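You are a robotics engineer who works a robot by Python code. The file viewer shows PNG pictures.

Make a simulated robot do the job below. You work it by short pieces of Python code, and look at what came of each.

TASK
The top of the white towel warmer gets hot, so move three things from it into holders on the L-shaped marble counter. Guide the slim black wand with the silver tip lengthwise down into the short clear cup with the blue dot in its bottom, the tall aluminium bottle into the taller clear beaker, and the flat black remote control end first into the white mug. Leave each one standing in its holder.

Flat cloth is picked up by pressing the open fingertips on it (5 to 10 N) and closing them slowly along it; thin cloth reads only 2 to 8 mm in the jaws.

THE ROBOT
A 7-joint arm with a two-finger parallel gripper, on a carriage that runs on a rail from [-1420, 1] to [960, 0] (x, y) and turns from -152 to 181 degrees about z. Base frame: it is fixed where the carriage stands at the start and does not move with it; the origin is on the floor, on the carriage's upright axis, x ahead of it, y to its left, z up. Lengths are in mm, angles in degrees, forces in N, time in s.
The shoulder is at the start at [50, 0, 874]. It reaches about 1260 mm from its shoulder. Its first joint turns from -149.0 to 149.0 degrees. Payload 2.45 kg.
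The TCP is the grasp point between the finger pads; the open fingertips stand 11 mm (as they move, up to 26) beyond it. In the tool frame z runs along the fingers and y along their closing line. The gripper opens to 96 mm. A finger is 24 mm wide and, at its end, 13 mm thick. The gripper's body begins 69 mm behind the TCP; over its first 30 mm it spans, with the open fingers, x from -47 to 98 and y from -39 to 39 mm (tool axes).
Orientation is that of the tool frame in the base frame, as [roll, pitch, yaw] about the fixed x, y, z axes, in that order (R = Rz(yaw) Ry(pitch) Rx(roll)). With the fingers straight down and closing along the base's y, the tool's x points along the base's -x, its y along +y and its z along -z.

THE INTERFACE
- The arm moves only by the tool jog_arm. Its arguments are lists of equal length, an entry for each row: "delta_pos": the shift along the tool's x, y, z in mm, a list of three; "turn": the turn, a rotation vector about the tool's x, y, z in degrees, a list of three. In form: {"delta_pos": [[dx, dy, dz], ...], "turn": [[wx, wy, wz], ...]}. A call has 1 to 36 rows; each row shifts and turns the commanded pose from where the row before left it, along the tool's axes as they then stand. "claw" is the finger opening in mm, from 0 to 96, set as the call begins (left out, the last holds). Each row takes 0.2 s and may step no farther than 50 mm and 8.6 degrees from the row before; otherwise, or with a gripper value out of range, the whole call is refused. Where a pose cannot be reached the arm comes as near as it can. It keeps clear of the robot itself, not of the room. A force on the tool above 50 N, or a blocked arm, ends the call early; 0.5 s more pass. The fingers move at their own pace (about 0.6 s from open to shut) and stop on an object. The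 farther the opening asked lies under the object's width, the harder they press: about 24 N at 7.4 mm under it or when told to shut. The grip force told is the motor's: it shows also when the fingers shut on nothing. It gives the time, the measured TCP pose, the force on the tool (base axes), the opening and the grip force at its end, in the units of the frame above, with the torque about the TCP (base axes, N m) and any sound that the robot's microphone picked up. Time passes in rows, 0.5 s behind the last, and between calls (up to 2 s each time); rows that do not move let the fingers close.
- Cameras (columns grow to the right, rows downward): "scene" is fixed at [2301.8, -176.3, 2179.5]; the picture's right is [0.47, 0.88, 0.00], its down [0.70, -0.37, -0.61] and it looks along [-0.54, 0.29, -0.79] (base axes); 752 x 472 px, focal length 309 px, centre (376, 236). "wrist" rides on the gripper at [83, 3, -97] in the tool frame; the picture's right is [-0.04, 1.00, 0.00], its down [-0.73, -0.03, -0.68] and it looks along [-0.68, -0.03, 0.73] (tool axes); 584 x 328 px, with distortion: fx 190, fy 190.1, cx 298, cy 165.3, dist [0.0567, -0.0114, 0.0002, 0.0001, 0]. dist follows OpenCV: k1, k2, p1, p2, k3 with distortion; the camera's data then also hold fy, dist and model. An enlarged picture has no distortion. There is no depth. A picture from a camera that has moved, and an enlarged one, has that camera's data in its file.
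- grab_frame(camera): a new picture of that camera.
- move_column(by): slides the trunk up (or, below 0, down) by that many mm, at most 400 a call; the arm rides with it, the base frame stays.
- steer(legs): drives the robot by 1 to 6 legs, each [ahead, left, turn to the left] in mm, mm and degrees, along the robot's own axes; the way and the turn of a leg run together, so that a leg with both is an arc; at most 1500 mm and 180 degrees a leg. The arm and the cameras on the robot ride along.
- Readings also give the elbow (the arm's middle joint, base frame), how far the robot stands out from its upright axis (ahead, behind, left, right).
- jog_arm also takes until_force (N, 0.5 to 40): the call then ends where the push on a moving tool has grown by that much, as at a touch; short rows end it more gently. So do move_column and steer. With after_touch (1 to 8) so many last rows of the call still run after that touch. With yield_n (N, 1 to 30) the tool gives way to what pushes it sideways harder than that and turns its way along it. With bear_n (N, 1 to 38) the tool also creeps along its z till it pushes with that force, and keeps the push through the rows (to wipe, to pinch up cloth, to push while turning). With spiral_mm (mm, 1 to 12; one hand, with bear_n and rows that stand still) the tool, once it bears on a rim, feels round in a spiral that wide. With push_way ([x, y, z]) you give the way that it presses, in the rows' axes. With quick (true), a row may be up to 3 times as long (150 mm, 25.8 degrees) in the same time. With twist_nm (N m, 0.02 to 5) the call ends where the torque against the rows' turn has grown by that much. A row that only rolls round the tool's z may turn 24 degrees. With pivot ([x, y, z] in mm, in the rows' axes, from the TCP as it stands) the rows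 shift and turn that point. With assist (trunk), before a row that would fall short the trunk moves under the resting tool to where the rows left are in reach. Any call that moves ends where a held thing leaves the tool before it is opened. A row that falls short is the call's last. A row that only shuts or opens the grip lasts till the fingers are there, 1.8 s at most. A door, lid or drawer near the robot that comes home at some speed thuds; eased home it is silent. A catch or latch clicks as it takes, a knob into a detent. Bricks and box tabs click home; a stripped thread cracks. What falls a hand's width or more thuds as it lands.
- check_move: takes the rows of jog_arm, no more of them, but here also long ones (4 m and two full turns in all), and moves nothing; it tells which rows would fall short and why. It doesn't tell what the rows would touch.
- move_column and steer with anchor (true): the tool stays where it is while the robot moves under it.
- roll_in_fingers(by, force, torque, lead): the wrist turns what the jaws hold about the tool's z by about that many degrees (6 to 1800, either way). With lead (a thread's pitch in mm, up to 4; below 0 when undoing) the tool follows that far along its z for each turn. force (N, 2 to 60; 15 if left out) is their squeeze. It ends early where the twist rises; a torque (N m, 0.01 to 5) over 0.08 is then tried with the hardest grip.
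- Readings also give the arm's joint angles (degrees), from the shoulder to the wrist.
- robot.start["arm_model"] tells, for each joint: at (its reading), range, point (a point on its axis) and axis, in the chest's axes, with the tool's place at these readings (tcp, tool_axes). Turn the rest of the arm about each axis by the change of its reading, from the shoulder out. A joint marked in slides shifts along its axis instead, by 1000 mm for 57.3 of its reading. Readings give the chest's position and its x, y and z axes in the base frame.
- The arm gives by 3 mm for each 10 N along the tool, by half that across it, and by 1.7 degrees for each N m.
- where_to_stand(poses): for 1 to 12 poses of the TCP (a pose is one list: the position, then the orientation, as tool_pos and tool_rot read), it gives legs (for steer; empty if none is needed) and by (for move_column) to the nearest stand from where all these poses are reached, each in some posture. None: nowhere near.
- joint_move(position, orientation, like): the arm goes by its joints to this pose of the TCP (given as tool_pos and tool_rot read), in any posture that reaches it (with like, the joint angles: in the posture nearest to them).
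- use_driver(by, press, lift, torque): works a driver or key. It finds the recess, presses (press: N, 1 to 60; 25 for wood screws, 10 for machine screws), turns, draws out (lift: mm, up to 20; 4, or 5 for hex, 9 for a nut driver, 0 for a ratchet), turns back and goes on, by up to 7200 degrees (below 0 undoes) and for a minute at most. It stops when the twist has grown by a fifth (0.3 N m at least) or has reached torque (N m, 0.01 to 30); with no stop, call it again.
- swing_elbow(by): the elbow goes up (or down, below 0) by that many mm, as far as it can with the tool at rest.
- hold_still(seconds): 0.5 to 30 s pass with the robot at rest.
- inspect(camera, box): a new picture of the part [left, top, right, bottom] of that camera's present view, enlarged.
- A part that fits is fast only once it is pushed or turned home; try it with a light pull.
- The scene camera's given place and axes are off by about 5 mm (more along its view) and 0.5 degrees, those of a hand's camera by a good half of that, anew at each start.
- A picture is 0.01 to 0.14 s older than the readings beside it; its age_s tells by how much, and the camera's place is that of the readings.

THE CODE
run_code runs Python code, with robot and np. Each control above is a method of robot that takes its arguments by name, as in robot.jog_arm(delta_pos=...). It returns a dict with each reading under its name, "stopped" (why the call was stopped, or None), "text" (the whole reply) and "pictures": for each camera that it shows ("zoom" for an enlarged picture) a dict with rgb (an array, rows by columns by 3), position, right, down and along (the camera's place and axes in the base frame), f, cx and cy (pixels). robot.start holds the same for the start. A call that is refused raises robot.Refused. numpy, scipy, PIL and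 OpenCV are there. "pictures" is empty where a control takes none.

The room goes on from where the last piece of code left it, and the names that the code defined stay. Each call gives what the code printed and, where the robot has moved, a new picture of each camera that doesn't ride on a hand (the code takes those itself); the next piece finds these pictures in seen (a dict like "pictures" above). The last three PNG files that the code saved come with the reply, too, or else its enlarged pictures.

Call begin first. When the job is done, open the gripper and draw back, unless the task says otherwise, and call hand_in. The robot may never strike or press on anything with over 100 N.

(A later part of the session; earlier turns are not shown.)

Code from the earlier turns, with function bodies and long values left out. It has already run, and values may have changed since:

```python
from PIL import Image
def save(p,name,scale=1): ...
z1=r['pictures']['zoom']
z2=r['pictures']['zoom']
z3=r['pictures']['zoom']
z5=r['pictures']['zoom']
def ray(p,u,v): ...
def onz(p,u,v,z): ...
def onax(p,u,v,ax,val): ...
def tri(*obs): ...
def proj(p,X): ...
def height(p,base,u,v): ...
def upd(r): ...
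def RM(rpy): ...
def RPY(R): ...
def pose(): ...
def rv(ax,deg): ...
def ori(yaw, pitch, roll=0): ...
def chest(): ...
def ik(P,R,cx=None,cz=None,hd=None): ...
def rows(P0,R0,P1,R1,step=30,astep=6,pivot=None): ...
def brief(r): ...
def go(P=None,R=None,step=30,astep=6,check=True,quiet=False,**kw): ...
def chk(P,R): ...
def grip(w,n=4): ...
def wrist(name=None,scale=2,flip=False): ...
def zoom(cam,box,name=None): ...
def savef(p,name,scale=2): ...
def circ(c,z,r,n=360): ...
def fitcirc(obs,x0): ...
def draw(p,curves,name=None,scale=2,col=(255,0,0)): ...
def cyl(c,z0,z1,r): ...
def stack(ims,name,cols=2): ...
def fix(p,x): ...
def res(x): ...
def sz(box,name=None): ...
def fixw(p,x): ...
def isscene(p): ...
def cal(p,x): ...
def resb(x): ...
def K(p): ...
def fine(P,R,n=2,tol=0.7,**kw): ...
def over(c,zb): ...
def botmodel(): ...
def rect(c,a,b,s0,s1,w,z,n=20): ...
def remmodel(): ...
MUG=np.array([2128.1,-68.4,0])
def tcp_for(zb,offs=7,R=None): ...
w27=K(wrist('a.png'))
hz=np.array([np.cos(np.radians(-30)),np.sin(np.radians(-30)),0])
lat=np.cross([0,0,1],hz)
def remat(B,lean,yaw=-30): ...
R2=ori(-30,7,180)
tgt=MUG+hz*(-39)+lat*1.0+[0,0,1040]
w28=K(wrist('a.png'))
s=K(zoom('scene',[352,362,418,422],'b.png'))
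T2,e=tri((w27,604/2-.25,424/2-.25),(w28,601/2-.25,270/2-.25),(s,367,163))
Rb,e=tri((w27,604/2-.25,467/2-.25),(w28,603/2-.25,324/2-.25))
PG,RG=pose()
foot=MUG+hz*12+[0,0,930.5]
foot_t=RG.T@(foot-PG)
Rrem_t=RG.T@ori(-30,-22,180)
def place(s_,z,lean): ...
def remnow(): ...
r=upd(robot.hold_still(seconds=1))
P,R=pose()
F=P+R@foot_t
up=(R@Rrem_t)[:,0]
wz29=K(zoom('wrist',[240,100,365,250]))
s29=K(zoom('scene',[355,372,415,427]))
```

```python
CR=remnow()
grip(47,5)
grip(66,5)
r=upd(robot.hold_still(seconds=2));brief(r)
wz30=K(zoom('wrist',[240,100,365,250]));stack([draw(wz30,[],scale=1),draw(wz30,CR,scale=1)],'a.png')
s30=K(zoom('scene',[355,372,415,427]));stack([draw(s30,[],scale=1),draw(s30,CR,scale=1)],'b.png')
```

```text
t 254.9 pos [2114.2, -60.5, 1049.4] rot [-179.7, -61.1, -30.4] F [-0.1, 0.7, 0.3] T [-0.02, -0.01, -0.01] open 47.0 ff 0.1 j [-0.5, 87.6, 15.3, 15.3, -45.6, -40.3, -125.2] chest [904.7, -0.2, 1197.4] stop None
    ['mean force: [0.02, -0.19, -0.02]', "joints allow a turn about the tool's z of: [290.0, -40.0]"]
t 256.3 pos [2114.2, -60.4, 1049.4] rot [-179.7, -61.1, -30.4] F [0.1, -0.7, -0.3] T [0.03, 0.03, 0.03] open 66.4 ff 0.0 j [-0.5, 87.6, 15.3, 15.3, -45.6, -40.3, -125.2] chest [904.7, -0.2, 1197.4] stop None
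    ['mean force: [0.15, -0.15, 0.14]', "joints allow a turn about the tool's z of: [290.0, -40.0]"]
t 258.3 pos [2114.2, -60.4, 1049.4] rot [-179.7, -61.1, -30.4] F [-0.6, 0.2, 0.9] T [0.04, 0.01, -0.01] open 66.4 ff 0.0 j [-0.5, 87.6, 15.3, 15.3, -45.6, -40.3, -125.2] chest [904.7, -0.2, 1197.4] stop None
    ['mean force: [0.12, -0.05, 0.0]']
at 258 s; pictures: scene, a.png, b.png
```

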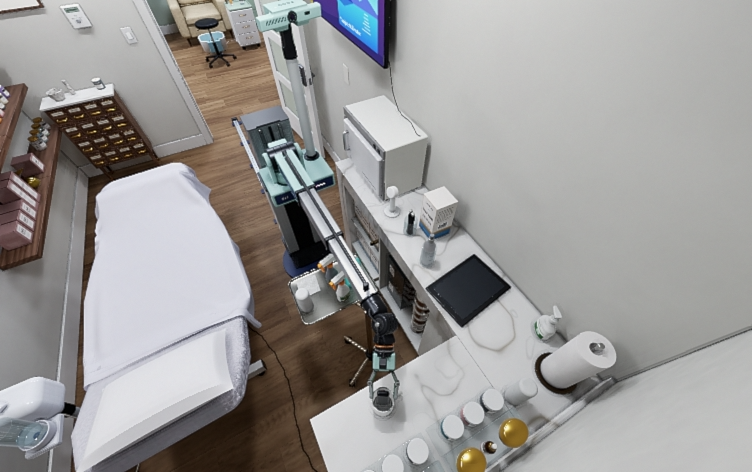

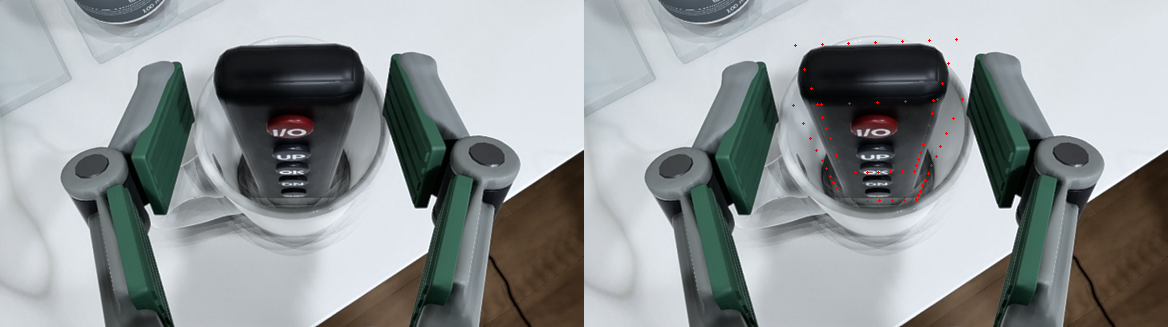

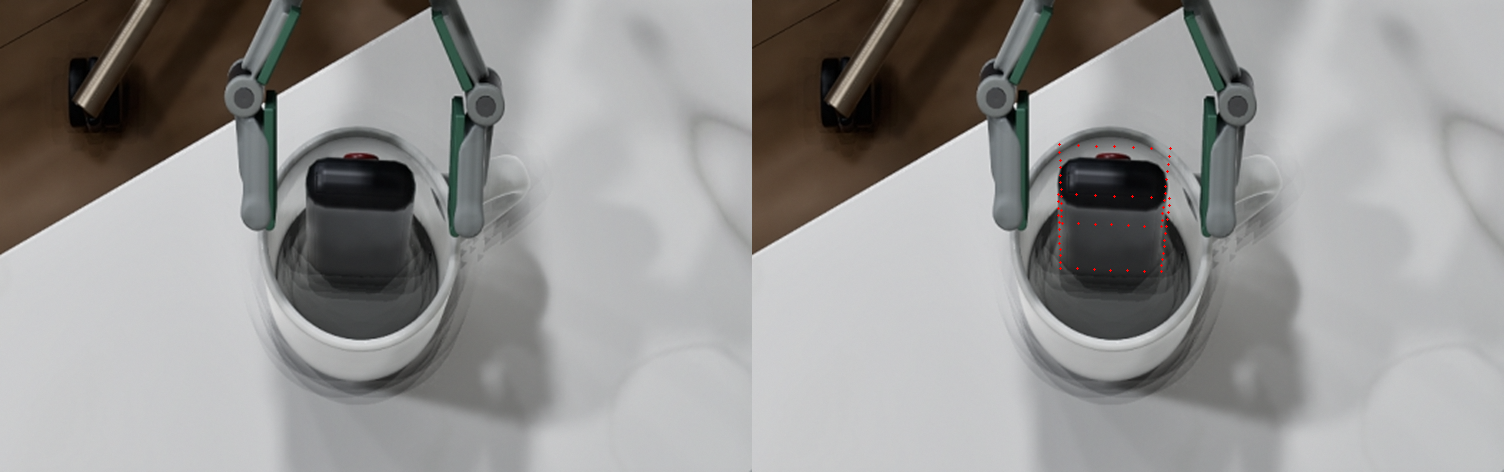

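```python
P,R=pose()
go(P-R[:,2]*60+[0,0,10],R,step=8)
go(P-R[:,2]*160+[0,0,60],R,step=20,claw=96)
w31=K(wrist())
go([1850,0,1320],R,step=25)
r=upd(robot.steer(legs=[[-600,0,0]])); brief(r)
r=upd(robot.hold_still(seconds=5));brief(r)
f2=zoom('scene',[360,170,500,290]);f3=zoom('scene',[310,340,470,460]);f1=zoom('scene',[325,70,455,190]);f5=zoom('scene',[260,220,440,400])
I=lambda p:Image.fromarray(p['rgb'])
stack([I(z2),I(f2),I(z3),I(f3)],'a.png')
stack([I(z1),I(f1),I(z5),I(f5)],'b.png')
save(w31,'c.png',2)
```

```text
t 260.7 pos [2068.0, -33.8, 1089.3] rot [-179.8, -61.0, -30.2] F [0.1, 0.0, -0.7] T [-0.03, 0.02, 0.02] open 66.4 ff 0.1 j [-2.2, 89.9, 14.1, 14.1, -45.0, -43.1, -125.9] chest [904.7, -0.2, 1197.4] stop None
    ["joints allow a turn about the tool's z of: [290.0, -40.0]"]
t 262.6 pos [1992.6, 8.8, 1185.9] rot [-179.7, -61.0, -30.3] F [-0.6, -0.4, -0.1] T [-0.02, -0.03, 0.01] open 95.9 ff 0.0 j [-5.2, 96.2, 12.2, 12.2, -43.0, -49.8, -128.9] chest [904.7, -0.2, 1197.4] stop None
    ["joints allow a turn about the tool's z of: [300.0, -40.0]"]
t 264.9 pos [1851.0, 1.0, 1321.4] rot [-179.5, -61.3, -30.3] F [-0.3, 0.5, 0.3] T [-0.05, 0.0, 0.0] open 95.9 ff 0.0 j [-6.0, 107.3, 8.9, 8.9, -38.7, -58.3, -137.0] chest [904.7, -0.2, 1197.4] stop None
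    ["joints allow a turn about the tool's z of: [310.0, -30.0]"]
t 268.4 pos [1235.8, -17.9, 1321.0] rot [-179.6, -61.5, -31.7] F [-0.1, -0.3, 0.5] T [0.03, -0.02, 0.03] open 95.9 ff 0.1 j [-6.1, 107.3, 8.9, 8.9, -38.7, -58.3, -136.9] chest [290.0, 0.3, 1196.4] stop None
t 273.4 pos [1235.1, -18.5, 1321.3] rot [-179.6, -61.5, -31.7] F [0.1, -0.1, 0.0] T [-0.02, -0.01, -0.04] open 95.9 ff 0.1 j [-6.1, 107.3, 8.9, 8.9, -38.8, -58.3, -136.9] chest [288.8, -0.2, 1195.9] stop None
    ['mean force: [0.07, 0.21, -0.09]']
at 273 s; pictures: scene, a.png, b.png, c.png
```

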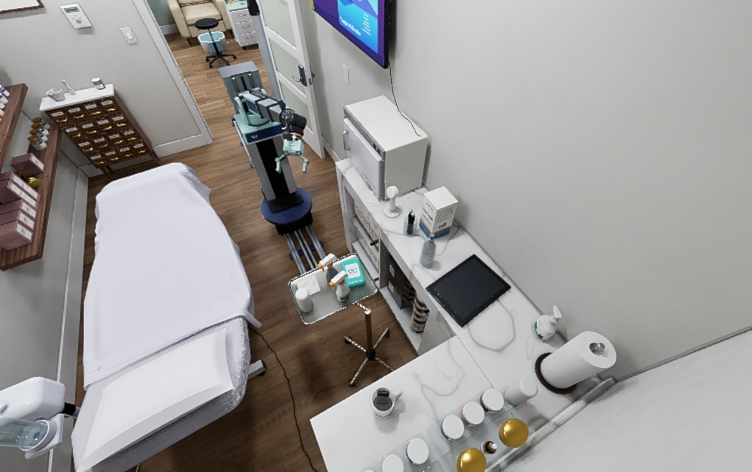

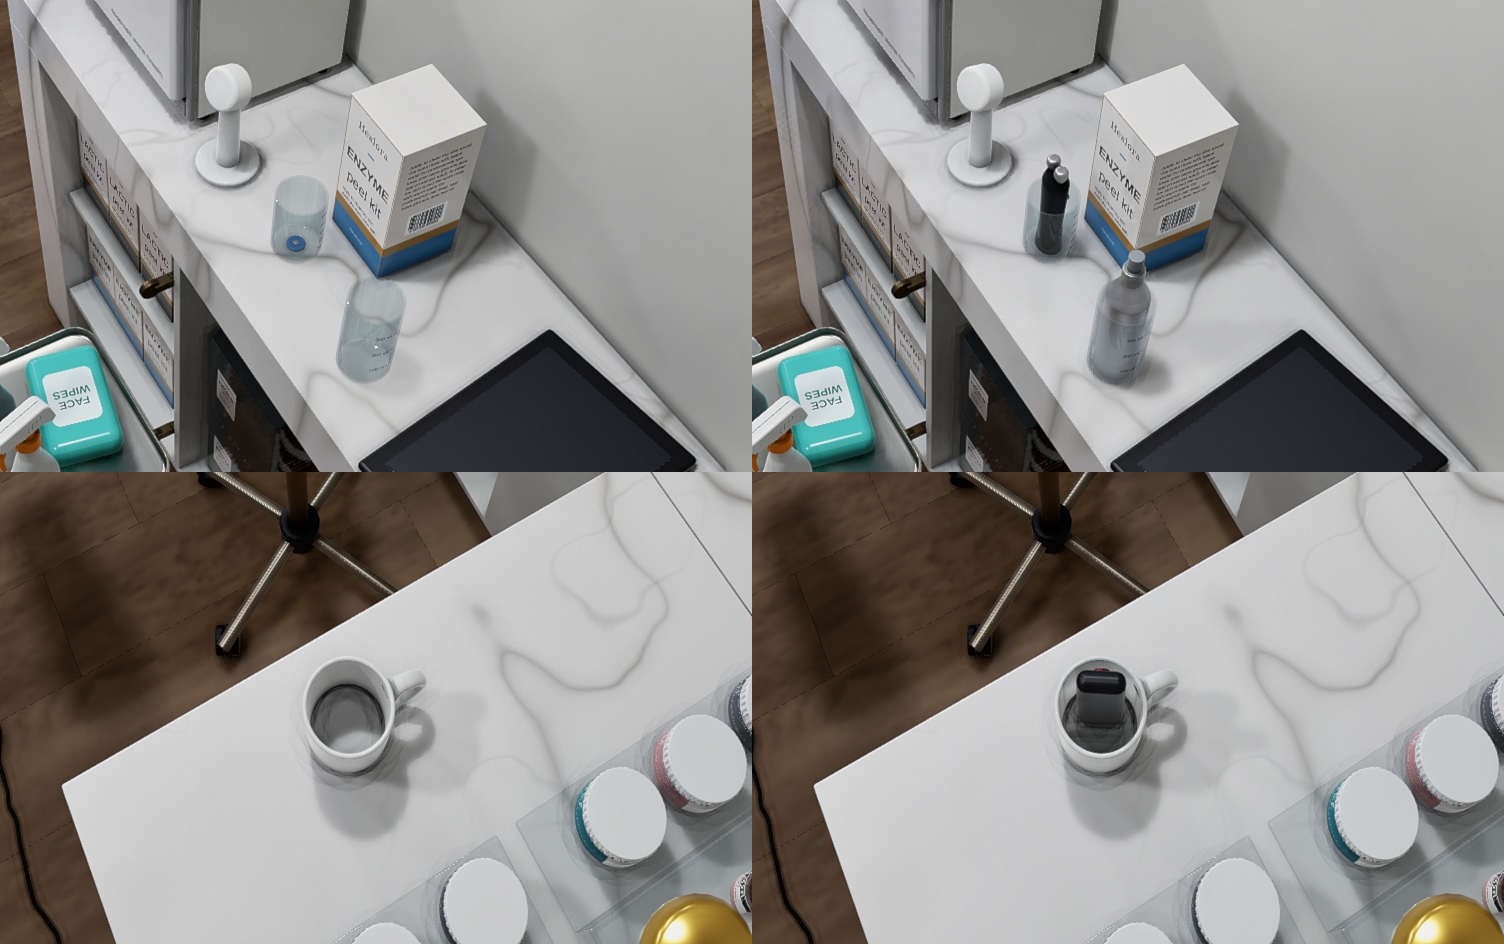

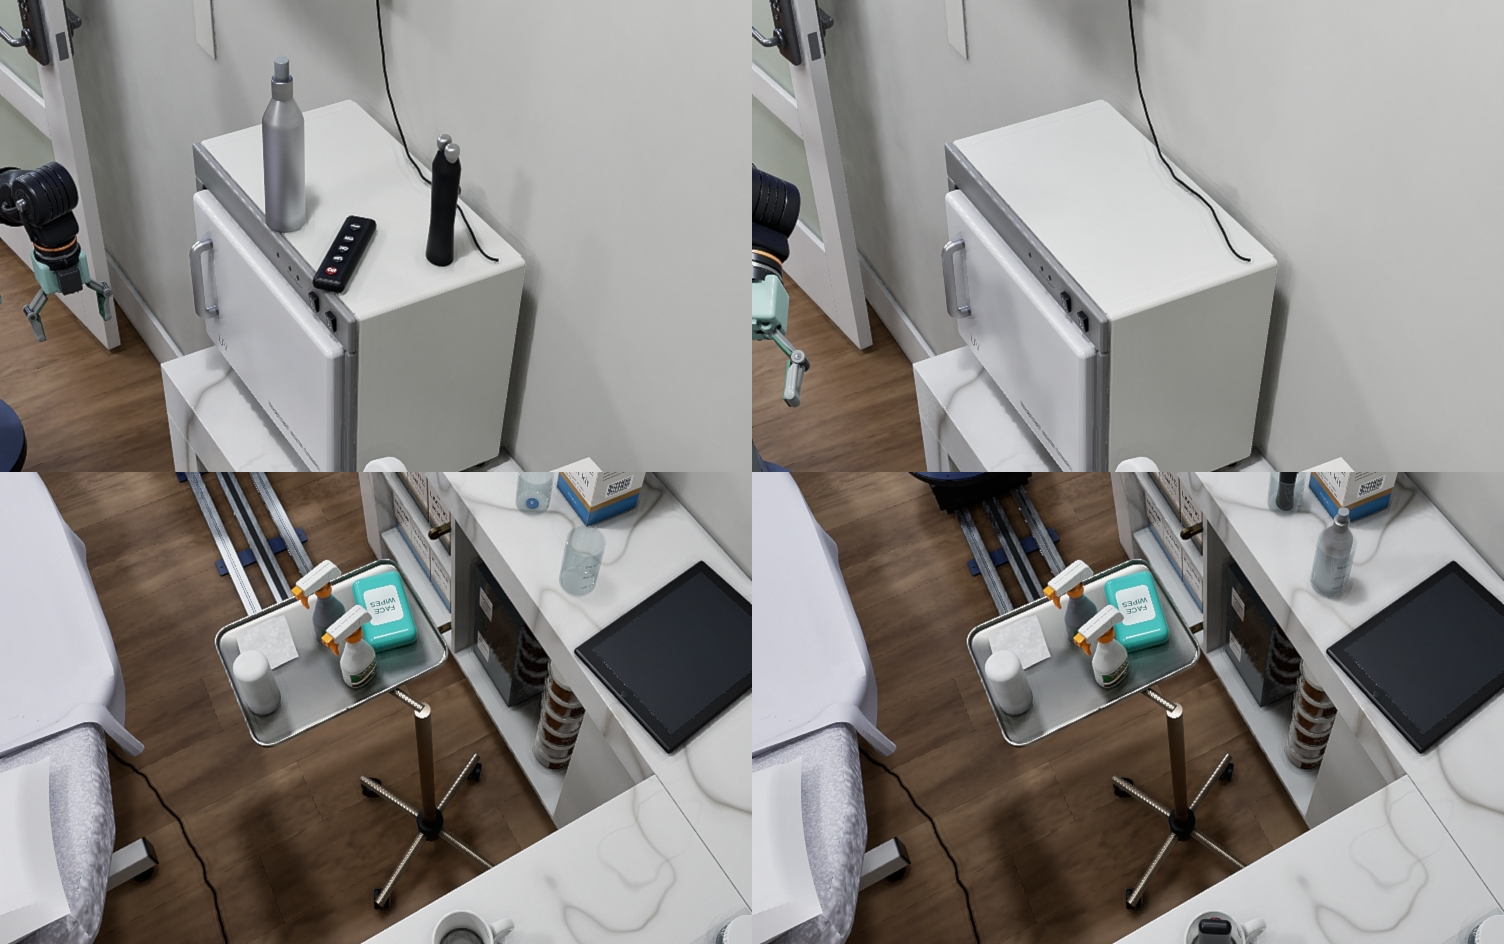

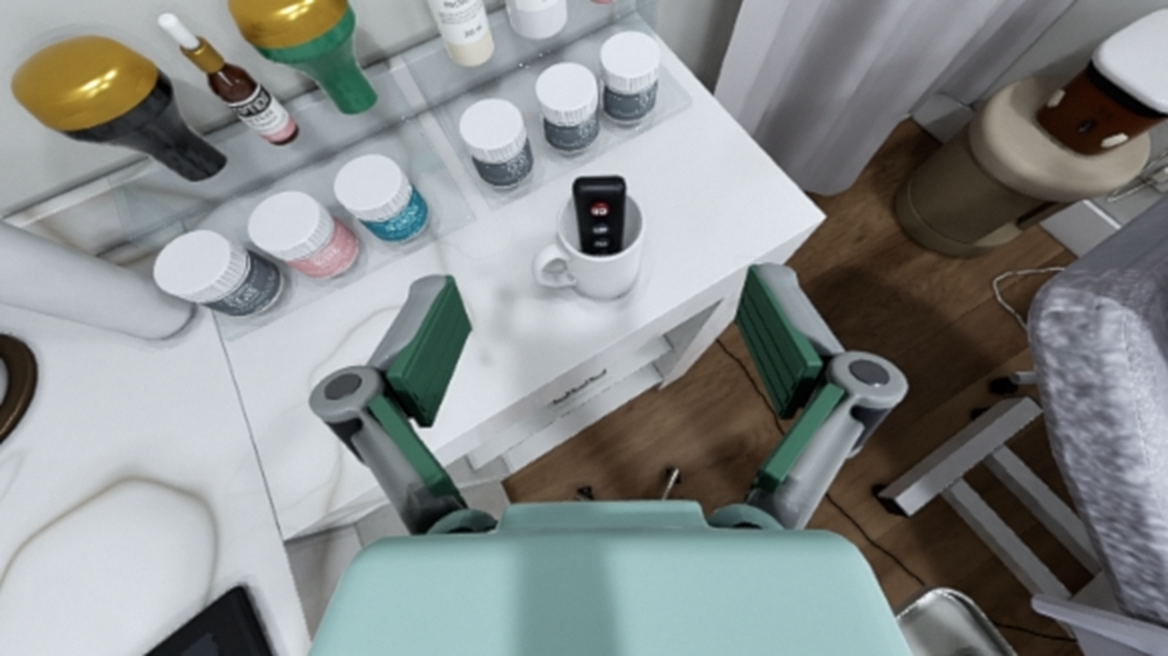

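Request:
hand_in()

```text
Handed in.
```

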